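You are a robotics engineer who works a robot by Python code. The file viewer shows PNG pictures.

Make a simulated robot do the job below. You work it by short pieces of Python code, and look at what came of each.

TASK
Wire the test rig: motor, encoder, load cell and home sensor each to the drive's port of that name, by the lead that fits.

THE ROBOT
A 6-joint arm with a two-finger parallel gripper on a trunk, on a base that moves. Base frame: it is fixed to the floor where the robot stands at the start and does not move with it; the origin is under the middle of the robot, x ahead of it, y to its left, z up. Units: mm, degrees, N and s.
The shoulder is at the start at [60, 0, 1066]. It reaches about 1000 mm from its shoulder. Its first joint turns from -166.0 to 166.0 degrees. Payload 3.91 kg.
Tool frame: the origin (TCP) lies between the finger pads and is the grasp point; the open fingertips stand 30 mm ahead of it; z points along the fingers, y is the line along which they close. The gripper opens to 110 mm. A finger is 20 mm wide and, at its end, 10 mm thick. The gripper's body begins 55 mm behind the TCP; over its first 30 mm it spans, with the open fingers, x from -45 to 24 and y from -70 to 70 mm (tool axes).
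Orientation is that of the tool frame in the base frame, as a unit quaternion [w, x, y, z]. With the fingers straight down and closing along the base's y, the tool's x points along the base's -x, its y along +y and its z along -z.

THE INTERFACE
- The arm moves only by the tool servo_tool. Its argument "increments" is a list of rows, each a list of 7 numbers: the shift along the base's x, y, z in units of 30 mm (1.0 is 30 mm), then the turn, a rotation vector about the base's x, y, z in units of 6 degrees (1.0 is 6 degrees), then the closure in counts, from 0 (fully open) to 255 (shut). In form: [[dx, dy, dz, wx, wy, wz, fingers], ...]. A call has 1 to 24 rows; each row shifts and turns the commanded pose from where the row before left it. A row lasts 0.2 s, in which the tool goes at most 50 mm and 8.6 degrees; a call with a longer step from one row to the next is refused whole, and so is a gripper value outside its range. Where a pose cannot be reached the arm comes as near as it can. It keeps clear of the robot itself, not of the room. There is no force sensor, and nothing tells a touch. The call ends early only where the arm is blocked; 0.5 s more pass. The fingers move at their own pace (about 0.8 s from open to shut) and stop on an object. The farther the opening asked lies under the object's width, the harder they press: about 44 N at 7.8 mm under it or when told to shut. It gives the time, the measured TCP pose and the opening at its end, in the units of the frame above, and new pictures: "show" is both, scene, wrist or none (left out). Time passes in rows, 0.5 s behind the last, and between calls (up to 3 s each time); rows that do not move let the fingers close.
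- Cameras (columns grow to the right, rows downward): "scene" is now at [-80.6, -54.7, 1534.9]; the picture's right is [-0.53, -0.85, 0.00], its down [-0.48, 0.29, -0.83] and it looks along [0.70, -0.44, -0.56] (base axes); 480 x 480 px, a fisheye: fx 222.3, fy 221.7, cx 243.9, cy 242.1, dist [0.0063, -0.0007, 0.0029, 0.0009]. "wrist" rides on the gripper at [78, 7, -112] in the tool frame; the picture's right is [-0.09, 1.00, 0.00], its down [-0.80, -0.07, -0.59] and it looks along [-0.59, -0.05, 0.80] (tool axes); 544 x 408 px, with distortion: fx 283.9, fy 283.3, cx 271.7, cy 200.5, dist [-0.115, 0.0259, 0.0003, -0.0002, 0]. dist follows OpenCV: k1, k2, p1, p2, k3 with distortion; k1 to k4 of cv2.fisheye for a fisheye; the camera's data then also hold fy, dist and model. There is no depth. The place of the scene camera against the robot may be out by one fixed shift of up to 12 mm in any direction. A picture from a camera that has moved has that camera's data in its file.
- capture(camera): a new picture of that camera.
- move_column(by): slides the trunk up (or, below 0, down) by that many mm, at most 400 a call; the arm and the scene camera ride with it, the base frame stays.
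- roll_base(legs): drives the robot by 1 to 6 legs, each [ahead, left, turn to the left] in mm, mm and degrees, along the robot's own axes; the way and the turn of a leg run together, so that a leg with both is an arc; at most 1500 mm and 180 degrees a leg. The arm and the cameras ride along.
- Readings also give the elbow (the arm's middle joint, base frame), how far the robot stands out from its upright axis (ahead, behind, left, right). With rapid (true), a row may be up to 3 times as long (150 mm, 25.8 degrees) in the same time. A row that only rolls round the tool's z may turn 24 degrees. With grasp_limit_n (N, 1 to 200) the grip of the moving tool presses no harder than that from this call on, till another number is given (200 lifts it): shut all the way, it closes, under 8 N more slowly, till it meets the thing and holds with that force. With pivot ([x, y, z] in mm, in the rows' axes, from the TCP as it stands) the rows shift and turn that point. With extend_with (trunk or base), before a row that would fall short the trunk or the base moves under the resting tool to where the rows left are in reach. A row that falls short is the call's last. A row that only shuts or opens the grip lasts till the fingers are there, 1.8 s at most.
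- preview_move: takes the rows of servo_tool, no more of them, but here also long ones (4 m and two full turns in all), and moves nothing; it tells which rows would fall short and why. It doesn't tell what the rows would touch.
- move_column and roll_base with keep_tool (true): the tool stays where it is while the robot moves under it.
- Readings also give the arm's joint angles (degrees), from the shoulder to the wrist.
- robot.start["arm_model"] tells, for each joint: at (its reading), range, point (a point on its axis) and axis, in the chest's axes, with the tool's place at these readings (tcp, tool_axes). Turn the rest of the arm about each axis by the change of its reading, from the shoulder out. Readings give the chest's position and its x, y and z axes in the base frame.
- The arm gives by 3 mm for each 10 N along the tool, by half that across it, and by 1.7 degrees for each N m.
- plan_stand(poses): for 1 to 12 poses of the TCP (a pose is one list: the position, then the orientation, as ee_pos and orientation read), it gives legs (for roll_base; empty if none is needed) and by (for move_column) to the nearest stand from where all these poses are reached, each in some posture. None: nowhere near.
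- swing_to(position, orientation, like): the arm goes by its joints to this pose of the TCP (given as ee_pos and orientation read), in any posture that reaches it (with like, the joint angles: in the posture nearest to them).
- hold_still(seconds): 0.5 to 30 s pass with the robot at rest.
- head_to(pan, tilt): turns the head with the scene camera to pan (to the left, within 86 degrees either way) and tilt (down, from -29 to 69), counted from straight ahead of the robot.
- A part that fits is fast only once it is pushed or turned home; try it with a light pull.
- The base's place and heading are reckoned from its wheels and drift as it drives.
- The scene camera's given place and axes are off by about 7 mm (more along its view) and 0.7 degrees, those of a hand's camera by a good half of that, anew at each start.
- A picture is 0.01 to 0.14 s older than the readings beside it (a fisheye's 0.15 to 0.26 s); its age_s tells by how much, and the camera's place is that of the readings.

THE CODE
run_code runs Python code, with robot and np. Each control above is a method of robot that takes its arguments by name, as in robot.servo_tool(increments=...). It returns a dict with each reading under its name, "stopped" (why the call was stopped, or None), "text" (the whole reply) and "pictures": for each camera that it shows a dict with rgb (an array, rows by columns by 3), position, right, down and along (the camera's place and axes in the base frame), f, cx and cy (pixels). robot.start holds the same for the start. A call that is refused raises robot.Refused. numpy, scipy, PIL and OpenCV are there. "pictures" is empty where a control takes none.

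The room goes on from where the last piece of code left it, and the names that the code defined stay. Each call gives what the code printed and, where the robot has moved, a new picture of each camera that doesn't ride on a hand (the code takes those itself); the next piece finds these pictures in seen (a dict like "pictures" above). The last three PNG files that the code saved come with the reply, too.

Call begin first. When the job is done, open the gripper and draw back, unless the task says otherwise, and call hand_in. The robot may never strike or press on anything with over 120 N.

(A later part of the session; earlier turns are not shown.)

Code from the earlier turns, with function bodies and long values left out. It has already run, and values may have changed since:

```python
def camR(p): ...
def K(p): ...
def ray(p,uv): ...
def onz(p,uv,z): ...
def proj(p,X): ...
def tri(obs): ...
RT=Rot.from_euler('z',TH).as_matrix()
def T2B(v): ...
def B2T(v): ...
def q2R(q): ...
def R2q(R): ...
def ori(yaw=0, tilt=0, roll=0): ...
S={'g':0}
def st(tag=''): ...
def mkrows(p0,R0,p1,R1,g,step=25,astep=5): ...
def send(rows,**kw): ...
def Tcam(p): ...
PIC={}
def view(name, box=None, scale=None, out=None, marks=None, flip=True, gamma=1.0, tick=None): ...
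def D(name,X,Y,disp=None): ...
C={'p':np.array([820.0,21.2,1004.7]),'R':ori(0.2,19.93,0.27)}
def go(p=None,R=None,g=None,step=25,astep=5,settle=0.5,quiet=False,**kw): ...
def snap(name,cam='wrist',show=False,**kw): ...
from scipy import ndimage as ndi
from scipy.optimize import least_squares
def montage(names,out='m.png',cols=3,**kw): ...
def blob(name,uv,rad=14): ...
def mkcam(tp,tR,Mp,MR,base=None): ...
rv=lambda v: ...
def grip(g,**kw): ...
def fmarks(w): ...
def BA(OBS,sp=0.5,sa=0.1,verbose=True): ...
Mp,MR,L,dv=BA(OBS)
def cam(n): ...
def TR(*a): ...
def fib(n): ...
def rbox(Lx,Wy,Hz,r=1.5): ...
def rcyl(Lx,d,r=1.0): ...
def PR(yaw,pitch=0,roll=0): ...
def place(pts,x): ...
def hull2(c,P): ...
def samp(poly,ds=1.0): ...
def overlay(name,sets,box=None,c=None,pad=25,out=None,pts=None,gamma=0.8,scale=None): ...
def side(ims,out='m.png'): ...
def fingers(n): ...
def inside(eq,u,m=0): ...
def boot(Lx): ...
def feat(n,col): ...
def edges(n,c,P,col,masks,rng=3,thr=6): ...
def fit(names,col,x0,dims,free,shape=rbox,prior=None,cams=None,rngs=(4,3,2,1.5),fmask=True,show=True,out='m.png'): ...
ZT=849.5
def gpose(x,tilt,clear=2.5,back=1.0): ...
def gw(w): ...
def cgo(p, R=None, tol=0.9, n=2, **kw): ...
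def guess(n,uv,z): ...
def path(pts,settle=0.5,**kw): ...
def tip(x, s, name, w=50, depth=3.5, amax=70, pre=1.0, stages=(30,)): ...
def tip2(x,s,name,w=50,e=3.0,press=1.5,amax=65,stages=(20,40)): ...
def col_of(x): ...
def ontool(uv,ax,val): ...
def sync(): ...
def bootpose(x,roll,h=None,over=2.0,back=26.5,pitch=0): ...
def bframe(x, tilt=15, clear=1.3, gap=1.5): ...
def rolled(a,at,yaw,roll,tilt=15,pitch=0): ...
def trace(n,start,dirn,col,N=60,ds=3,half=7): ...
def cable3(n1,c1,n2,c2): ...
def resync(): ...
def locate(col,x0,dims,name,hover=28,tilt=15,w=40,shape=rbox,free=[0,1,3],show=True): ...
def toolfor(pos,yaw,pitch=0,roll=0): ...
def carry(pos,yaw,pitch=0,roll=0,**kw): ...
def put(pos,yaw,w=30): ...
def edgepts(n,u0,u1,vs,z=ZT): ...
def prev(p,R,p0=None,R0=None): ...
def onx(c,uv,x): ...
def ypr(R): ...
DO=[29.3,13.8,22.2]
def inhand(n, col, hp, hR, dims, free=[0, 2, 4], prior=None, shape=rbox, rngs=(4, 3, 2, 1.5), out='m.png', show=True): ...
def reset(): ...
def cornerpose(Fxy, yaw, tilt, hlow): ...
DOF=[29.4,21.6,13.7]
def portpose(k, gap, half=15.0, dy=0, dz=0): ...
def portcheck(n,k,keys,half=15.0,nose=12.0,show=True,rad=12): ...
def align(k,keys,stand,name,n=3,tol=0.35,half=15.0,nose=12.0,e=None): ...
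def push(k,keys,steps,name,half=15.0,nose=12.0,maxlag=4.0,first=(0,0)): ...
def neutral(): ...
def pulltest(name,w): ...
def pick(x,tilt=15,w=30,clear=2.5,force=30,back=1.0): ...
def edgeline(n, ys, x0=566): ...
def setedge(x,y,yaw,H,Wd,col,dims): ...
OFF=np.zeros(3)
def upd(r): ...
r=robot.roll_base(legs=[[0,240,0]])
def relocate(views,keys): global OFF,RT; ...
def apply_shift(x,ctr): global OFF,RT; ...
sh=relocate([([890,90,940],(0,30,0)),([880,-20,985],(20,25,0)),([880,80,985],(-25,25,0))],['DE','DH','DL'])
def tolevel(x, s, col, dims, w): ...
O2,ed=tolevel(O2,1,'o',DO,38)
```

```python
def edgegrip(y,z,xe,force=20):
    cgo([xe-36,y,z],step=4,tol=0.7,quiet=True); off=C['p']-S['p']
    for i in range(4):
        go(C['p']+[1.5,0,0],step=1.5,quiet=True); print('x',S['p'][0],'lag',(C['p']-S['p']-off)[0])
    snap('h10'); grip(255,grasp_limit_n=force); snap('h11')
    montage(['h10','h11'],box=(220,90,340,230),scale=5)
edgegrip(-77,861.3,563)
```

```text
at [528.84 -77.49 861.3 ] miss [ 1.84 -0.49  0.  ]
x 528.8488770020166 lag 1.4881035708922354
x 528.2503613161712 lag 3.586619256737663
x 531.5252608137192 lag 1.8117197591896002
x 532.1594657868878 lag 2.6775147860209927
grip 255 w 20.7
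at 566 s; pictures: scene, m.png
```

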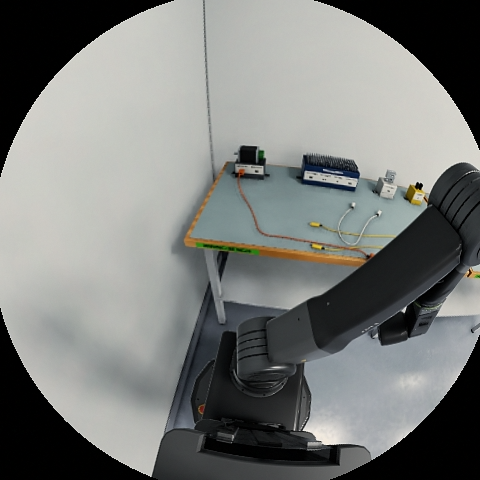

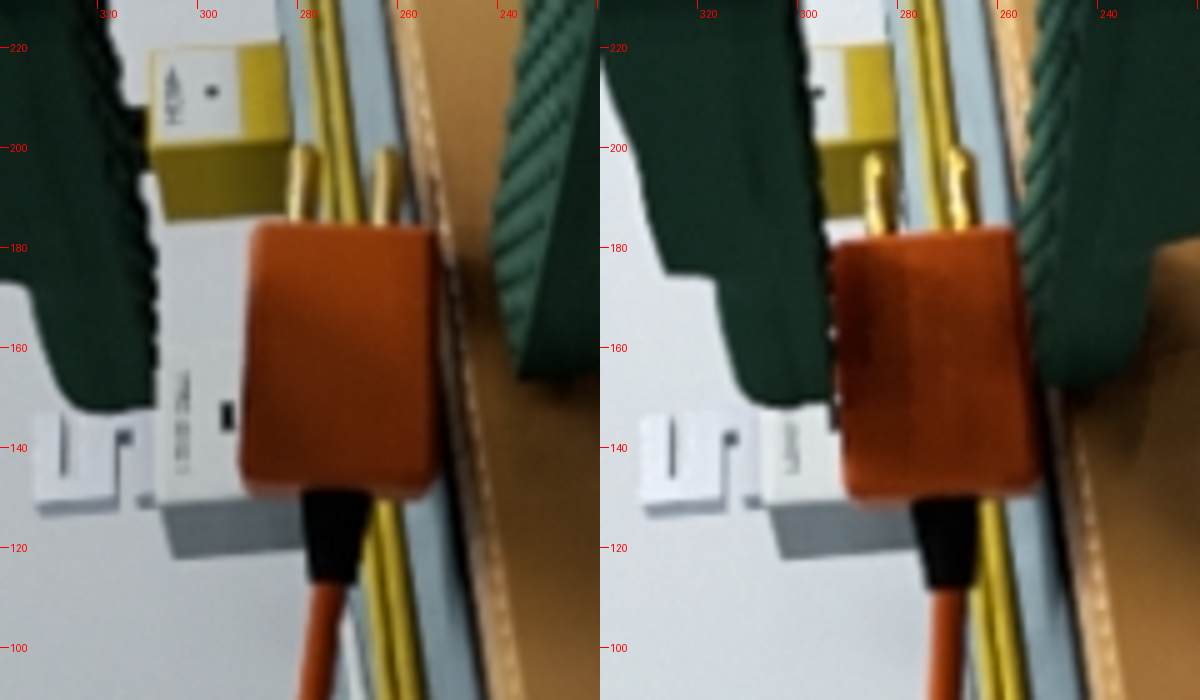

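```python
go(C['p']+[-3,0,1],step=2,quiet=True); go(C['p']+[-2,0,25],step=8,quiet=True); S['off']=C['p']-S['p']; snap('i0')
inhand('i0','o',np.array([3.,0,34.5]),ori(0,-13).T,DOF,prior=[1.5,1,1.5,2,3,2,1,1,1],out='m1.png')
S['hand']=(np.array([3.0,0,35.0]),ori(0,-13).T)
carry([580,-20,980],-100,0,70,quiet=True); carry([660,50,1020],-80,0,30,quiet=True); snap('i1'); carry([790,130,960],-40,0,0,quiet=True)
carry([820,130,885],-30,quiet=True); p,R=toolfor([820,130,ZT+11],-30); cgo(p,R,step=8); snap('i2')
montage(['i1','i2'],scale=2,box=(100,0,440,260))
```

```text
fit [-11.25   0.   -35.51   0.    -1.74   0.    29.4   21.6   13.7 ] n [88] med 0.30330510964171253
in hand: centre [ 2.98  0.   37.13] tilt -11.256686903534122 yaw,roll 0.0 0.0
cmd [830.76 121.91 895.91] [-0.19  0.11 -0.97  0.5   0.87  0.  ] err [-1.92  2.35 -0.41] [-0.16 -0.04 -0.09] w 20.7 j [ 6.5 46.2 52.   5.  93.6 23.2]
  at [829.85 124.94 892.9 ] miss [ 0.5   0.34 -1.03]
at 583 s; pictures: scene, m1.png, m.png
```

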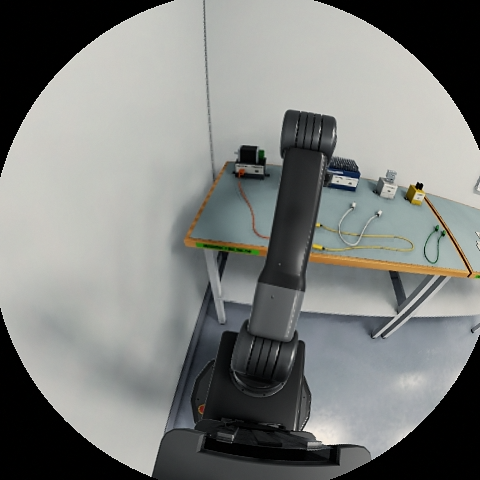

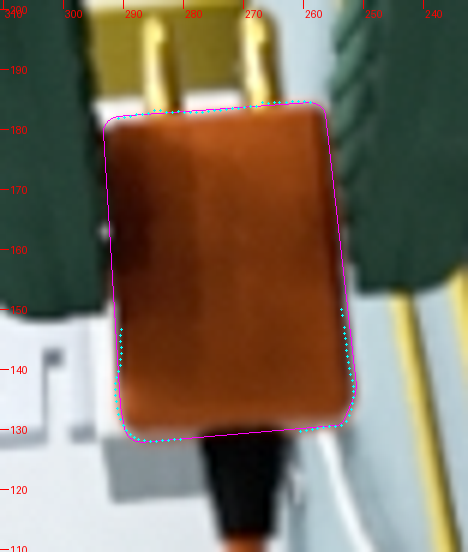

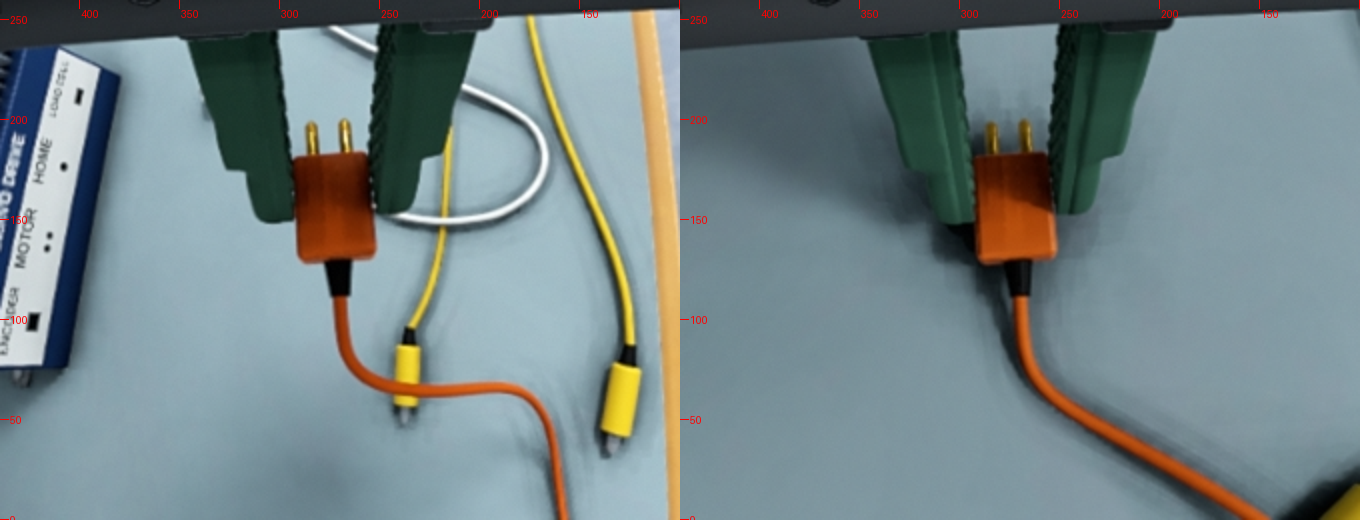

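```python
def upgrade(yaw,t0,thin,tf=31):
    Fxy=(S['p']+S['R']@np.array([-10,0,30.]))[:2]; print('corner height',(S['p']+S['R']@np.array([-10,0,30.]))[2]-ZT)
    grip(255,grasp_limit_n=5); ns=[]; h0=thin/2
    for i,(t,h) in enumerate([(t0,h0),(0,h0+0.5),(15,h0),(tf,h0-0.5),(tf,3.0),(tf,1.2)]):
        p,R=cornerpose(Fxy,yaw,t,h)
        if i in (0,4,5): go(C['p']+(p-S['p'])*[0,0,1],R,step=1.5,quiet=True)
        else: go(p+S['off'],R,astep=3,quiet=True)
        if i==0: grip(255,grasp_limit_n=3); S['off']=C['p']-S['p']
        print(t,h,S['p']-p,S['w']); ns.append('j%d'%i); snap(ns[-1])
    montage(ns,box=(220,100,330,230),scale=4,cols=3,out='m2.png'); return Fxy
Fxy=upgrade(-30,-13,14)
```

```text
corner height 11.925393807441651
grip 255 w 21.9
grip 255 w 21.6
-13 7.0 [ 0.16 -0.05  1.52] 21.6
0 7.5 [ 0.48 -0.71 -0.2 ] 21.6
15 7.0 [ 0.5   0.09 -2.17] 21.6
31 6.5 [ 0.13  0.13 -2.67] 21.9
31 3.0 [ 0.08 -0.01  0.73] 21.9
31 1.2 [ 0.42 -0.73 -0.27] 21.7
at 595 s; pictures: scene, m2.png
```

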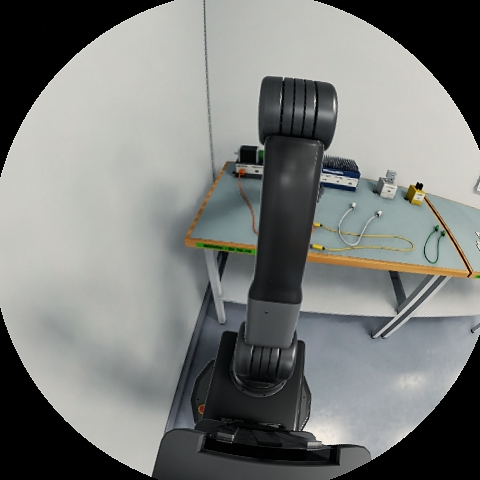

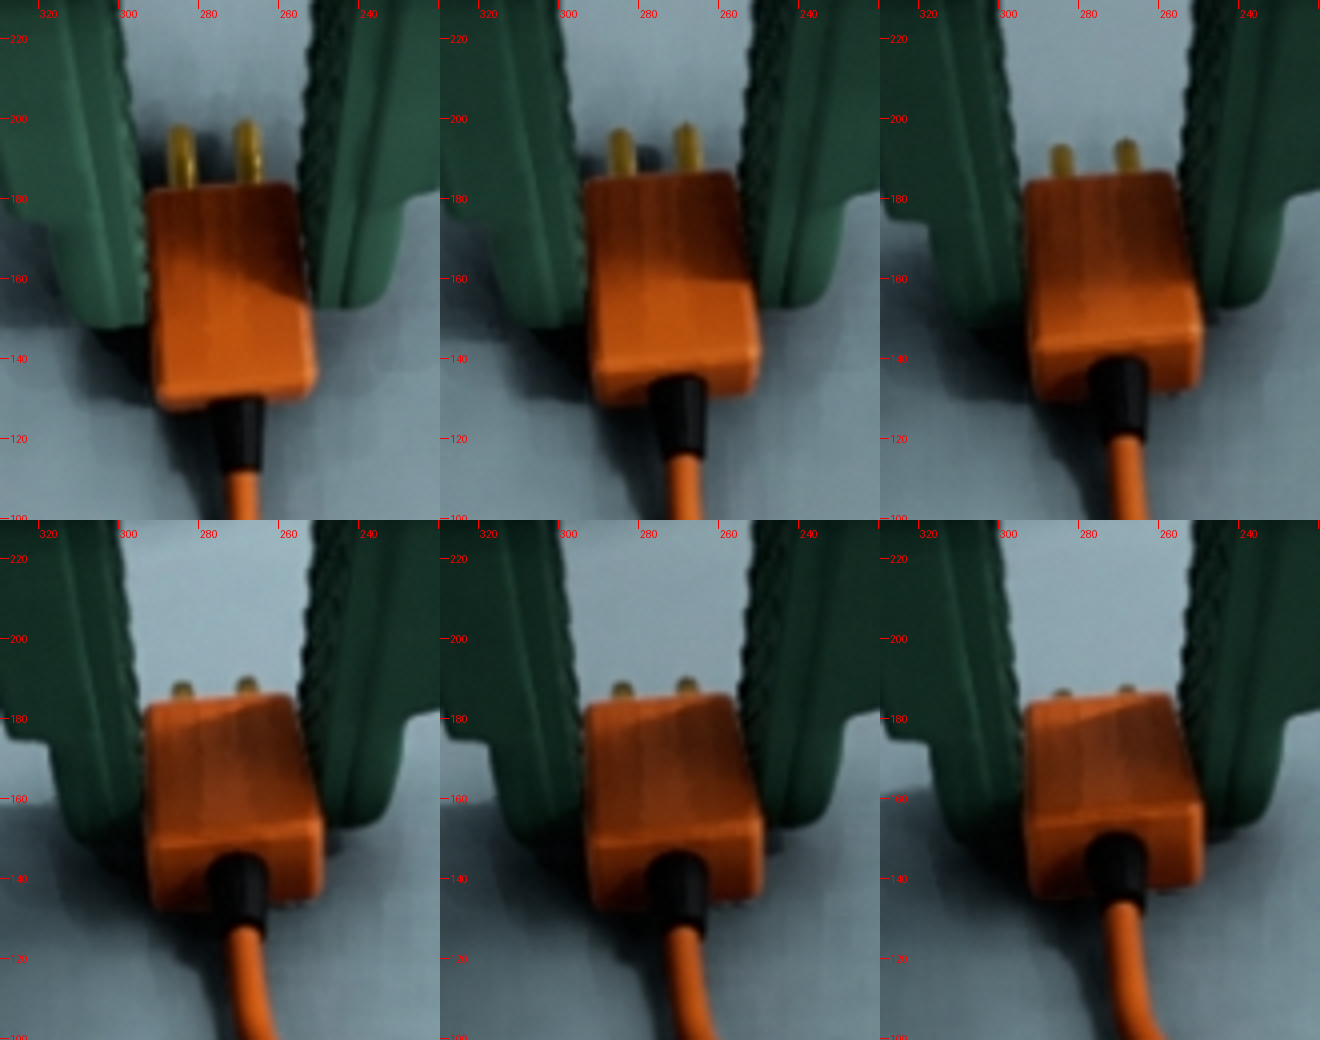

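```python
def seat(col,dims,yaw,Fxy,thin,half=15):
    grip(255,grasp_limit_n=200); snap('j5')
    x0=np.r_[Fxy-PR(yaw)[:2,0]*11,ZT+thin/2,yaw,0,0]
    y=fit(['j5'],col,x0,dims,[0,1,3],rngs=(6,4,3,2),fmask=False,show=False)
    y=fit(['j5'],col,y[:6],dims,[0,1,2,4],rngs=(2.5,2,1.5),fmask=False,out='m1.png',prior=[5,5,0.4,1,3,1,1,1,1])
    hp=S['R'].T@(y[:3]-S['p']); hR=S['R'].T@PR(*y[3:6]); t=np.degrees(np.arctan2(hR[2,0],-hR[0,0])); print('hand',hp,'tilt',t)
    hR=ori(0,t).T; hp[1]=0
    print('finger corner behind front face',half-hR[:,0]@(np.array([-10,0,30])-hp),'body corner',half-hR[:,0]@(np.array([-45,0,-55])-hp))
    S['hand']=(hp,hR); S['off']=C['p']-S['p']
seat('o',DOF,-30,Fxy,14)
```

```text
grip 255 w 20.7
fit [817.45 130.52 856.5  -30.65   0.     0.    29.4   21.6   13.7 ] n [149] med 0.5498270675903427
fit [817.16 130.7  856.9  -30.65   2.91   0.    29.4   21.6   13.7 ] n [152] med 0.3794057802693683
hand [ 5.67 -0.15 24.68] tilt 27.94837396233302
finger corner behind front face -1.3327811996127643 body corner 7.586702860861751
at 596 s; pictures: scene, m1.png
```

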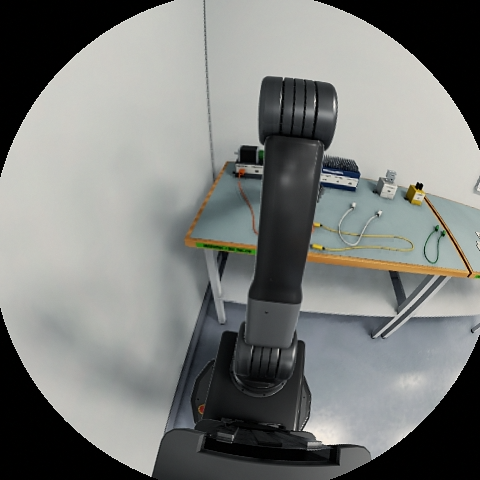

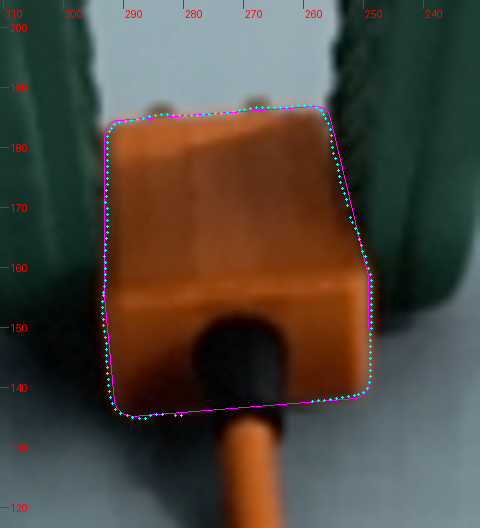

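```python
go(C['p']+[0,0,35],step=10,quiet=True); carry([880,70,893],-10,quiet=True)
p,R=portpose('DM',38); go(p+S['off'],R,quiet=True); cgo(p,R,quiet=True); snap('p1')
view('p1',marks=proj(cam('p1'),[L['DM1'],L['DM2'],L['DE'],L['DH'],L['DL']]),out='z1.png')
e,off=portcheck('p1','DM',['DM1','DM2'])
def align(k,keys,stand,name,n=4,tol=0.45,half=15.0,nose=12.0,e=None):
    for i in range(n):
        if e is not None: go(C['p']-(e+[stand,0,0])*([1,1,1] if i==0 else [0.3,0.7,0.7]),step=4,quiet=True)
        snap(name); e,off=portcheck(name,k,keys,half,nose)
        if np.abs(e[1:]).max()<tol and abs(e[0]+stand)<2: break
    return e
e=align('DM',['DH'],9,'p2',e=e)
```

```text
at [923.89  51.   913.8 ] miss [0.71 0.61 0.14]
p1 port seen off [ 0.66 -0.56  0.64 -0.55] | tip - port [-25.18  -0.03   0.86] axis [1. 0. 0.]
p2 port seen off [-0.91 -0.63] | tip - port [-8.43  0.42  0.63] axis [1. 0. 0.]
p2 port seen off [-0.86 -0.68] | tip - port [-8.47  0.45  0.68] axis [1. 0. 0.]
p2 port seen off [-1.29 -1.52] | tip - port [-9.67 -0.34 -0.28] axis [1. 0. 0.]
at 606 s; pictures: scene, z1.png, p1.png, p2.png
```

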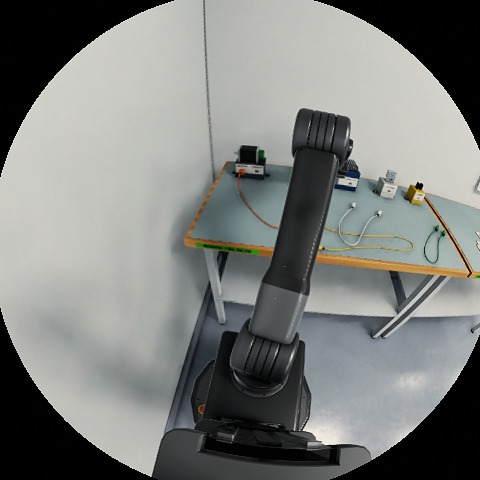

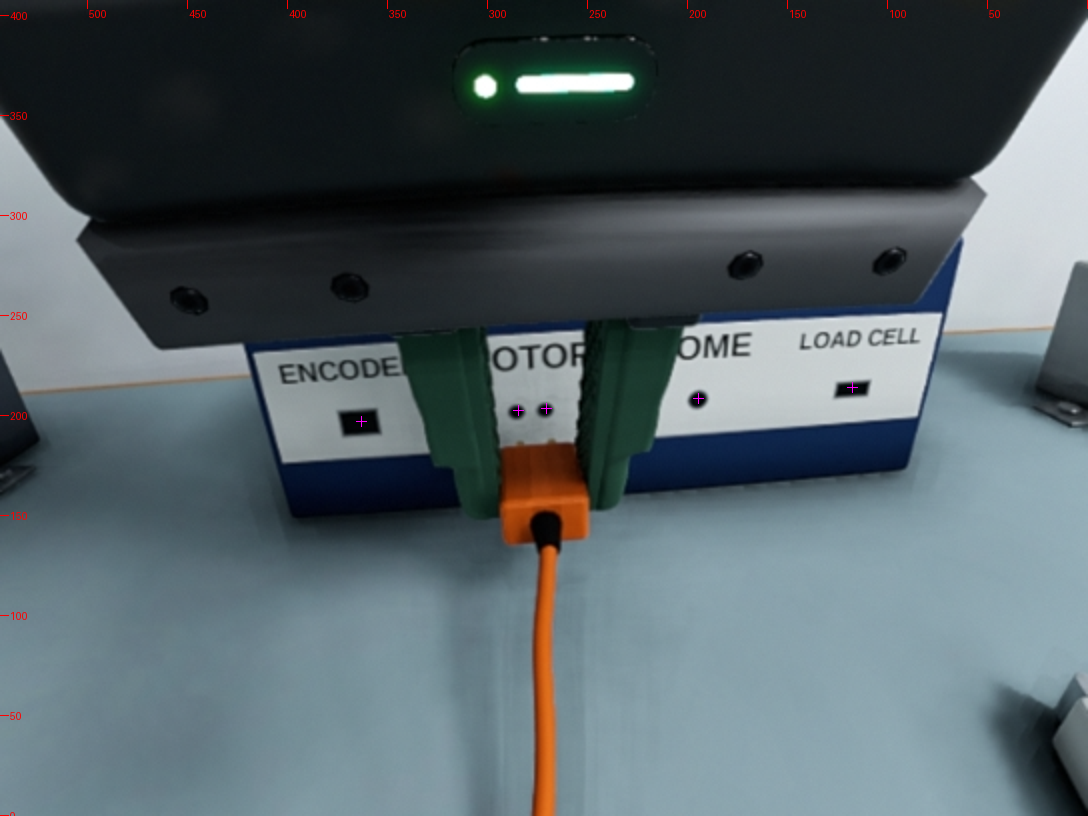

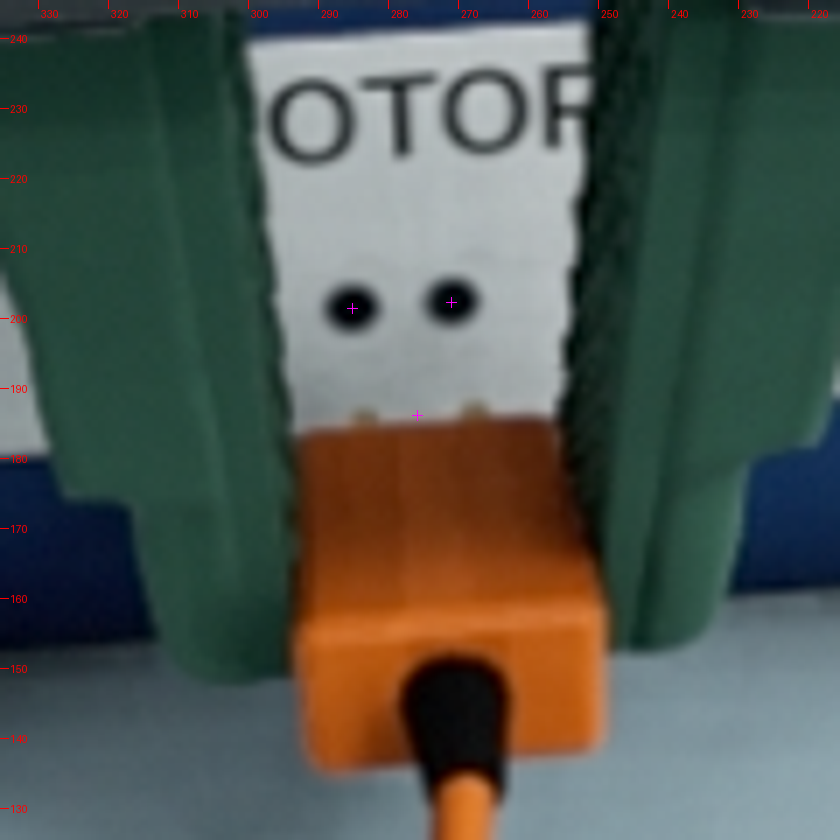

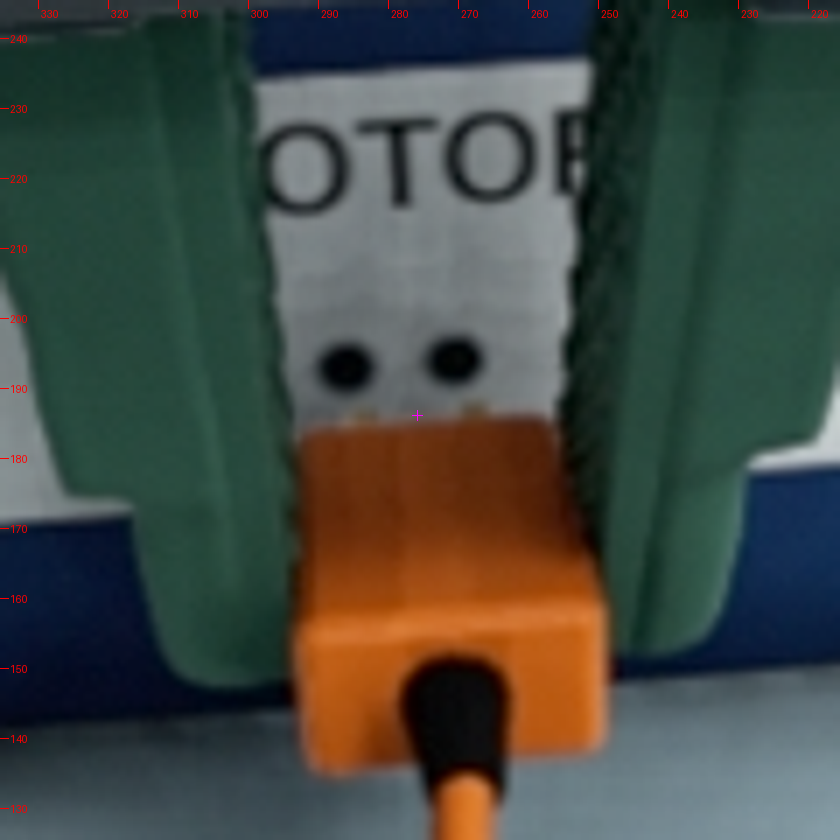

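```python
_go=go
def go(p=None,R=None,**kw):
    try: return _go(p,R,**kw)
    except RuntimeError:
        if S.get('pushing') and not S['r']['stopped']: return S['r']
        raise
def push(k,keys,steps,name,half=15.0,nose=12.0,maxlag=5.0,first=(0,0),off0=None):
    if off0 is None: off0=C['p']-S['p']
    S['off']=off0; ns=[]; S['pushing']=True
    try:
        for i,d in enumerate(steps):
            go(C['p']+[d,*(first if i==0 else (0,0))],step=2,quiet=True); ns.append(name+str(i)); snap(ns[-1])
            e,_=portcheck(ns[-1],k,keys,half,nose,show=False); lag=C['p']-S['p']-off0
            print('   depth %.1f lag'%e[0],lag,'w',S['w'])
            if lag[0]>maxlag: break
    finally: S['pushing']=False
    montage(ns[-6:],box=(200,120,350,250),scale=4,cols=3)
push('DM',['DE','DH'],[6,3,3,3,3,3,2],'q',first=(0.7,0.2))
```

```text
q0 port seen off [ 0.3  -1.24 -0.33 -1.37] | tip - port [-3.17  0.32 -0.6 ] axis [1. 0. 0.]
   depth -3.2 lag [-0.49 -1.23  0.3 ] w 21.1
q1 port seen off [-0.3   0.07 -0.81 -0.25] | tip - port [-0.22 -0.23  0.38] axis [1. 0. 0.]
   depth -0.2 lag [-0.46 -0.08 -1.9 ] w 21.1
q2 port seen off [ 1.05 -0.9   0.29 -1.23] | tip - port [1.44 0.2  0.95] axis [1. 0. 0.]
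   depth 1.4 lag [ 0.89 -1.73 -1.5 ] w 21.1
q3 port seen off [ 0.26 -0.24 -0.45 -0.52] | tip - port [4.14 0.13 0.97] axis [1. 0. 0.]
   depth 4.1 lag [ 1.18 -0.9  -2.2 ] w 21.1
q4 port seen off [ 0.57  0.23 -0.3  -0.28] | tip - port [5.5  0.11 1.11] axis [ 1.  0. -0.]
   depth 5.5 lag [ 2.61 -1.08 -3.  ] w 21.1
q5 port seen off [-0.23 -0.73 -1.02 -1.  ] | tip - port [ 8.18 -0.01  1.05] axis [ 1.  0. -0.]
   depth 8.2 lag [ 2.99 -0.21 -2.  ] w 21.1
q6 port seen off [ 0.19 -1.31 -1.37 -1.44] | tip - port [9.11 0.04 1.61] axis [ 1.   -0.   -0.01]
   depth 9.1 lag [ 3.96 -0.36 -2.2 ] w 21.1
at 615 s; pictures: scene, m.png
```

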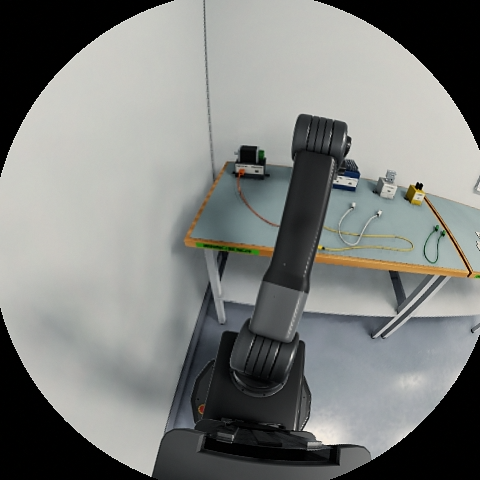

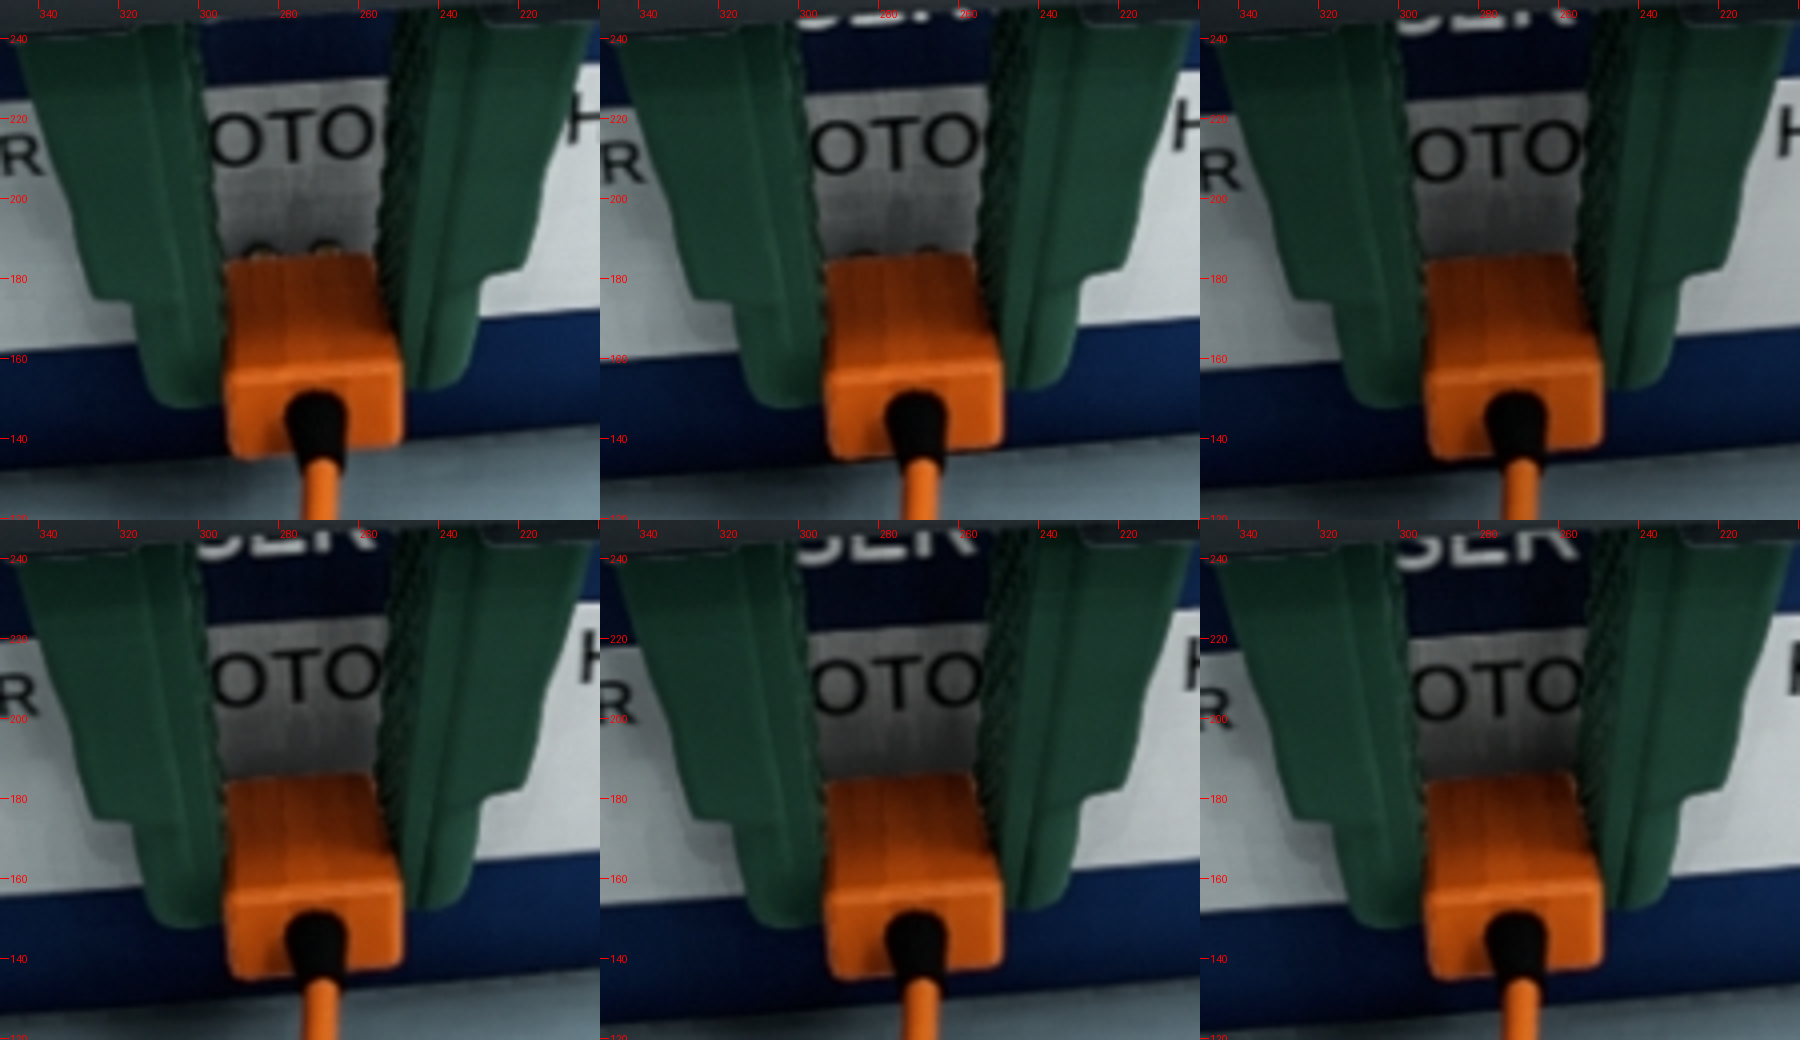

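```python
S['off']=S['off']+[0,-0.3,-1.5]; neutral(); x0=S['p'].copy()
grip(gw(28),grasp_limit_n=30); go(C['p']+[-6,0,0],step=3,quiet=True); snap('r0'); grip(255,grasp_limit_n=200); print(S['p']-x0)
hp,hR=S['hand']; S['hand']=(hp+hR[:,0]*(x0-S['p'])[0],hR)
push('DM',['DE','DH'],[2,2,2,2,2],'q',maxlag=6.0)
```

```text
lag [ 2.13 -2.6   2.22] at [958.3   49.86 913.9 ]
grip 190 w 27.4
grip 255 w 20.8
[-4.   1.  -0.4]
q0 port seen off [ 0.35 -0.76  0.12 -0.97] | tip - port [9.01 0.35 0.59] axis [ 1.   -0.   -0.01]
   depth 9.0 lag [ 1.91 -0.04 -0.2 ] w 20.8
q1 port seen off [ 0.15 -0.76 -0.06 -0.94] | tip - port [9.09 0.36 0.58] axis [ 1.   -0.   -0.01]
   depth 9.1 lag [ 3.82  0.14 -0.2 ] w 20.8
q2 port seen off [1.05 0.73 0.95 0.53] | tip - port [9.55 0.37 0.47] axis [ 1.   -0.   -0.01]
   depth 9.5 lag [ 5.22 -0.92 -1.8 ] w 20.8
t: 622.7
ee_pos: [886.6, -358.3, 915.5]
orientation: [0.227, 0.212, 0.949, -0.049]
grip_width: 20.8
joint angles: [11.2, 47.3, 0.0, 49.5, 6.2, 57.0, -13.4]
elbow: [558.3, -58.1, 1197.4]
joints allow a turn about the tool's z of: [180.0, -160.0]
trunk travel left (down, up): [-284.0, 256.0]
robot x, y, heading: [274.6, 138.3, -25.1]
stands out: [783.0, 280.0, 280.0, 280.0]
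chest position: [277.1, 134.1, 869.5]
chest axes: [[0.9048, -0.4258, 0.0004], [0.4258, 0.9048, 0.0006], [-0.0006, -0.0004, 1.0]]
head pan, tilt: [10.1, 45.0]
q3 port seen off [1.16 0.95 1.12 0.65] | tip - port [9.62 0.36 0.44] axis [ 1.   -0.   -0.02]
   depth 9.6 lag [ 7.03 -1.   -2.1 ] w 20.8
at 623 s; pictures: scene, m.png
```

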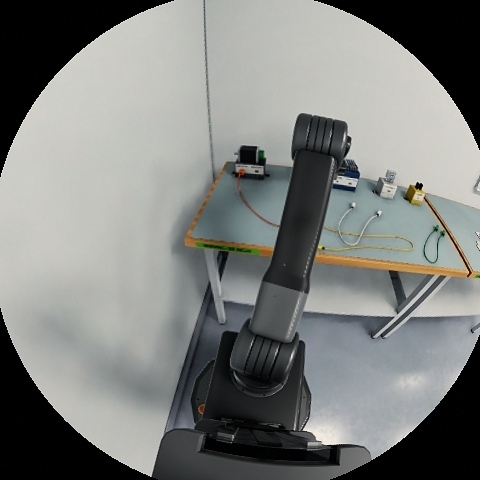

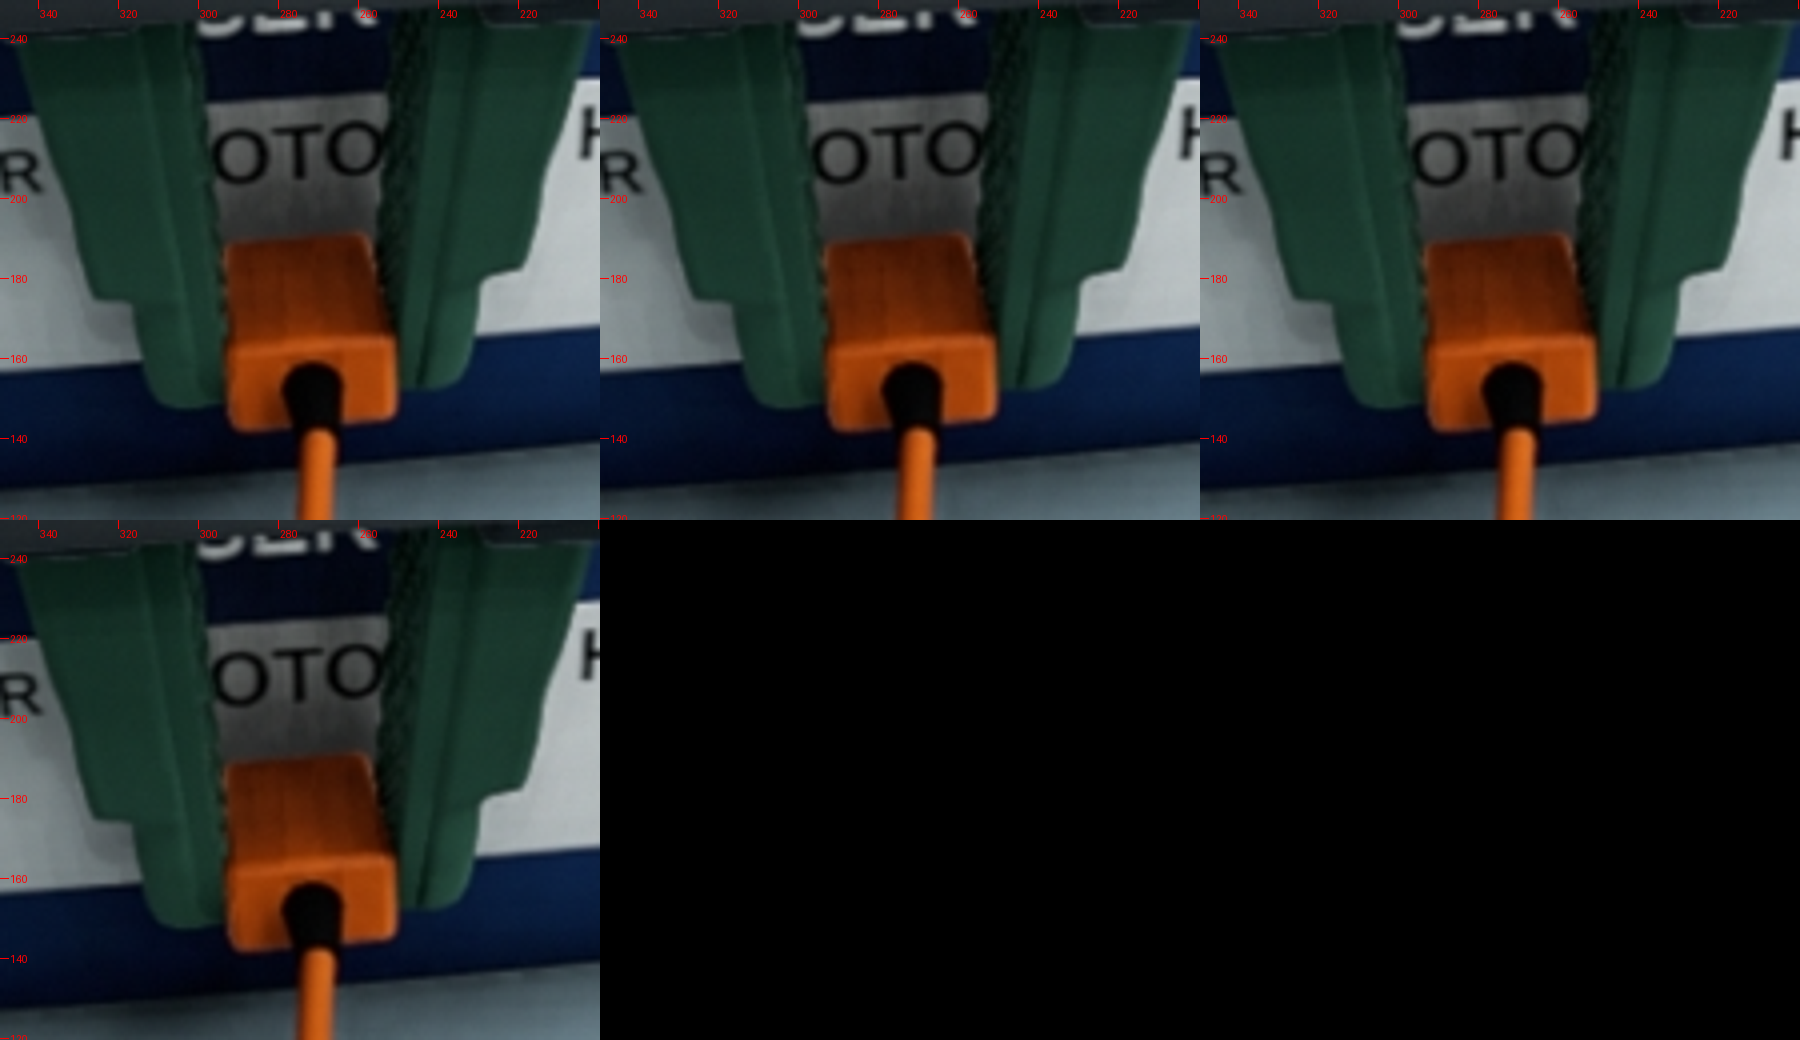

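```python
S['off']=S['off']+[0,-0.5,-1.0]; neutral(); pulltest('r',32)
def sidecheck(k,col,dims,yaw=45,half=15,shape=rbox):
    go(L[k]+[-80,0,75],ori(0,28),g=gw(80),quiet=True)
    go(L[k]+[-62,-25*np.sign(yaw),52],ori(yaw,22),quiet=True); snap('u1'); u=proj(cam('u1'),L[k]-[15,0,0]); 
    y=fit(['u1'],col,np.r_[L[k]-[half,0,0],0,0,0],dims,[0,1,3],show=False,rngs=(4,3,2),shape=shape); print('gap to face',L[k][0]-half-y[0])
    view('u1',(u[0]-70,u[1]-50,u[0]+70,u[1]+50),scale=7,gamma=0.8); go(L[k]+[-100,0,100],ori(0,25),quiet=True)
sidecheck('DM','o',DOF,yaw=-45)
```

```text
lag [ 1.1  -4.4   1.58] at [955.    51.96 915.2 ]
grip 255 w 21.7
pull lag [-0.72 -3.16  1.88] at [952.82  50.72 914.9 ]
grip 181 w 31.7
fit [966.1   51.21 889.2    0.     0.     0.    29.4   21.6   13.7 ] n [120] med 0.1383029150734103
gap to face 1.6346176825933298
at 638 s; pictures: scene, m.png, u1.png
```

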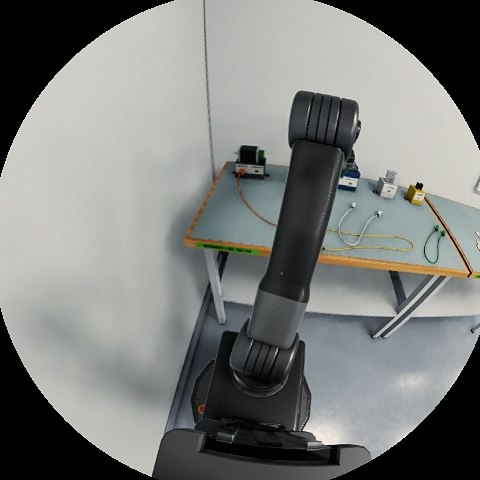

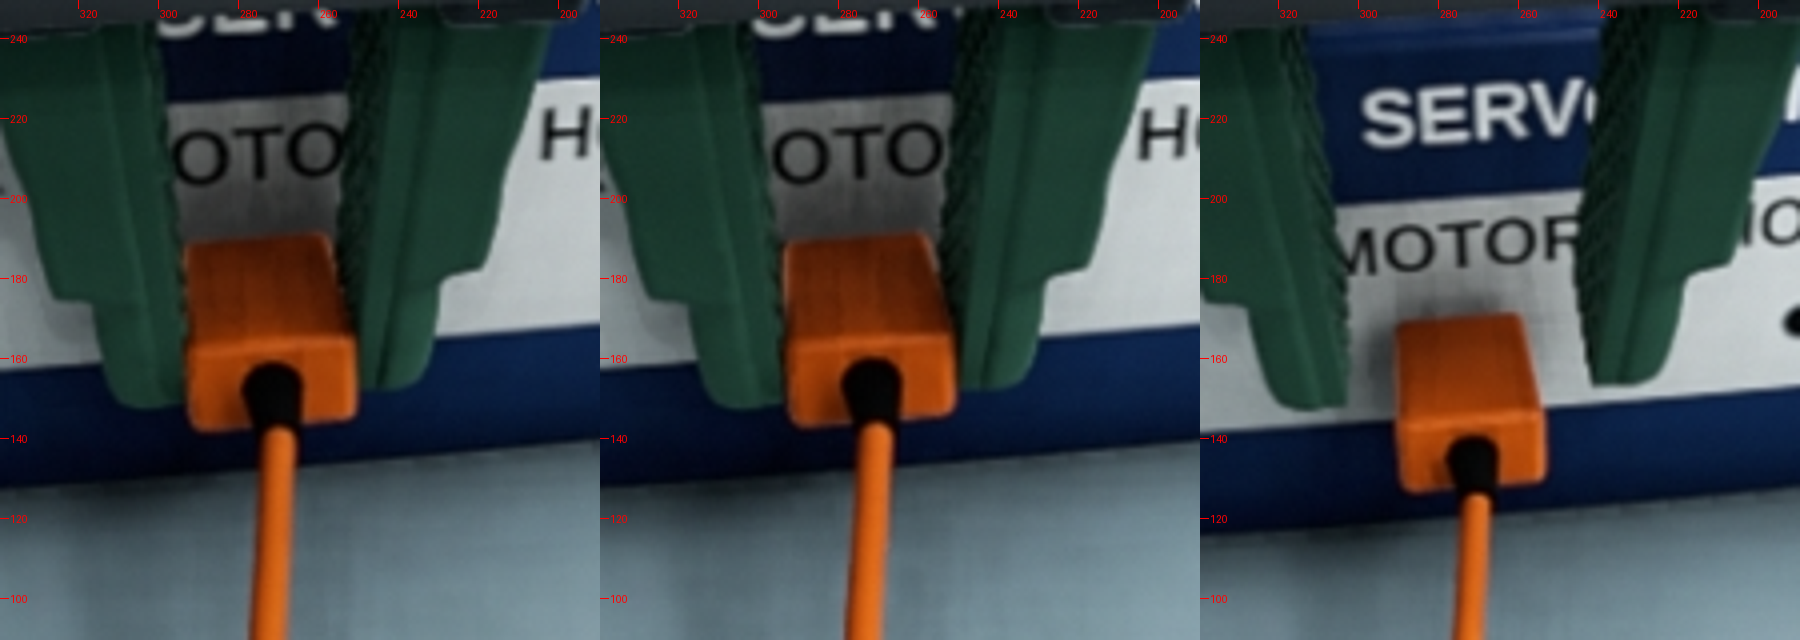

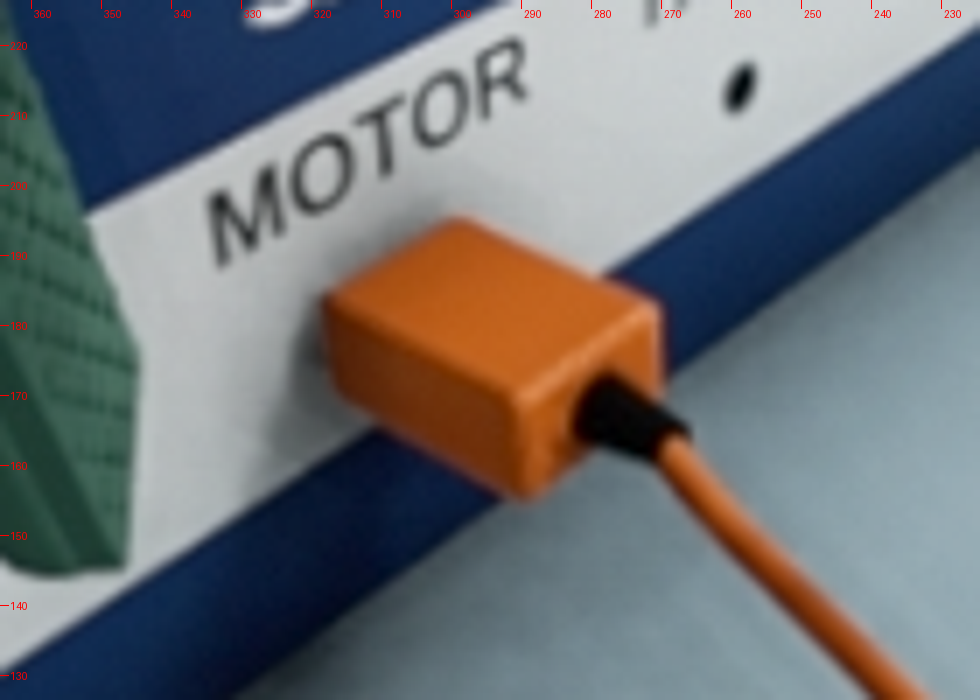

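```python
go([720,200,1130],ori(0,0),g=0,quiet=True); snap('v2',show=True)
go([700,-150,1130],ori(-10,0),quiet=True); snap('v1',show=True)
```

```text
at 645 s; pictures: scene, v2.png, v1.png
```

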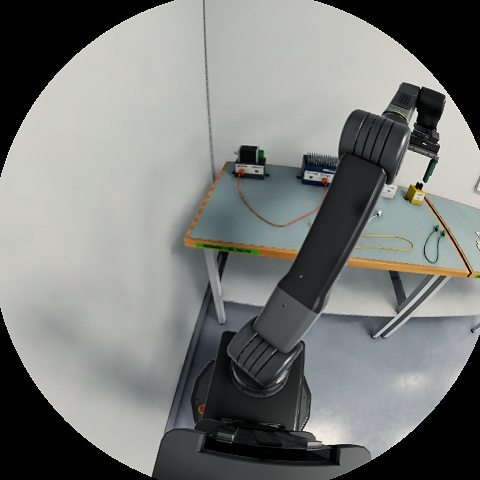

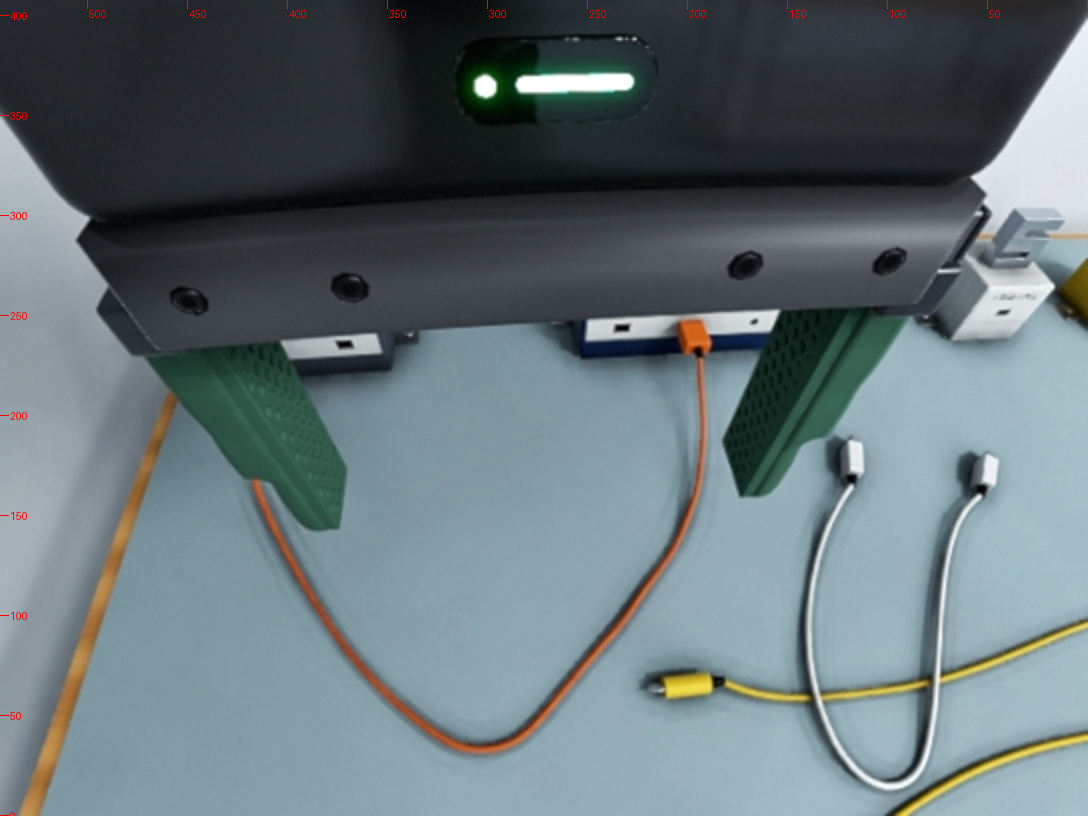

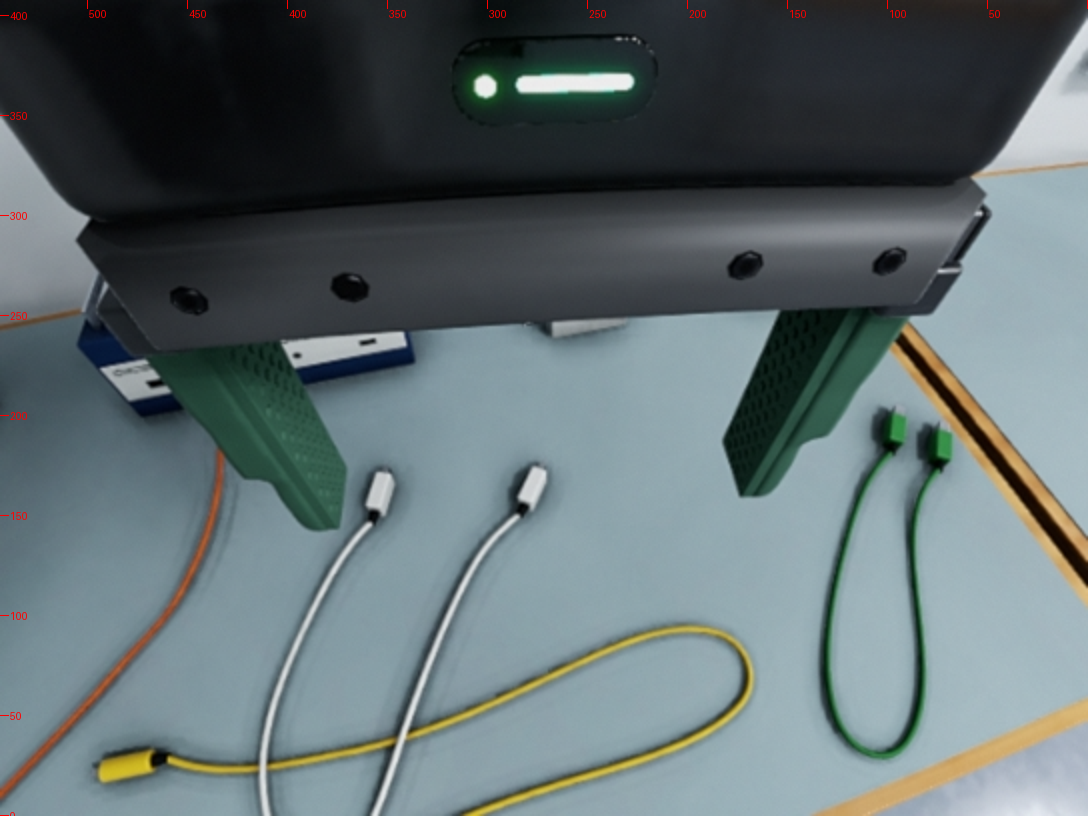

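```python
go([760,230,1080],ori(0,20),quiet=True)
r=robot.roll_base(legs=[[0,-250,0]]); upd(r); print(r['robot x, y, heading'],r['stands out']); reset(); print(S['p'])
sh=relocate([([880,20,960],(0,30,0)),([880,-40,985],(20,25,0)),([880,-250,960],(0,30,0)),([880,-380,960],(0,30,0))],['DE','DH','DL','LC','HS']); apply_shift(*sh)
go([700,-380,1000],ori(30,10),quiet=True)
r=robot.move_column(by=100,keep_tool=True); upd(r); reset(); print(r['chest position'])
go([610,-400,930],ori(62,0),g=gw(50)); snap('g1',show=True)
```

```text
[167.6, -93.4, -24.9] [588.0, 280.0, 280.0, 280.0]
[ 759.39  -17.68 1079.4 ]
rig seen shifted by [-2.54 -0.24 -0.06] res [-1.14  0.39 -0.67  0.01 -0.62  0.13  1.08  0.2   1.08  0.19  0.49  0.26 -0.12  0.28  0.23 -0.09 -0.26] [('rl0', 'DH'), ('rl1', 'DH'), ('rl1', 'DL'), ('rl2', 'DH'), ('rl2', 'DL'), ('rl2', 'LC'), ('rl2', 'HS'), ('rl3', 'HS')]
[170.1, -95.3, 964.9]
cmd [ 610. -400.  930.] [ 0.    0.   -1.   -0.88  0.47  0.  ] err [-2.08  1.43  1.6 ] [ 0.16 -0.    0.07] w 49.5 j [  40.5   36.6   79.4    0.1   63.9 -102.5]
at 669 s; pictures: scene, g1.png
```

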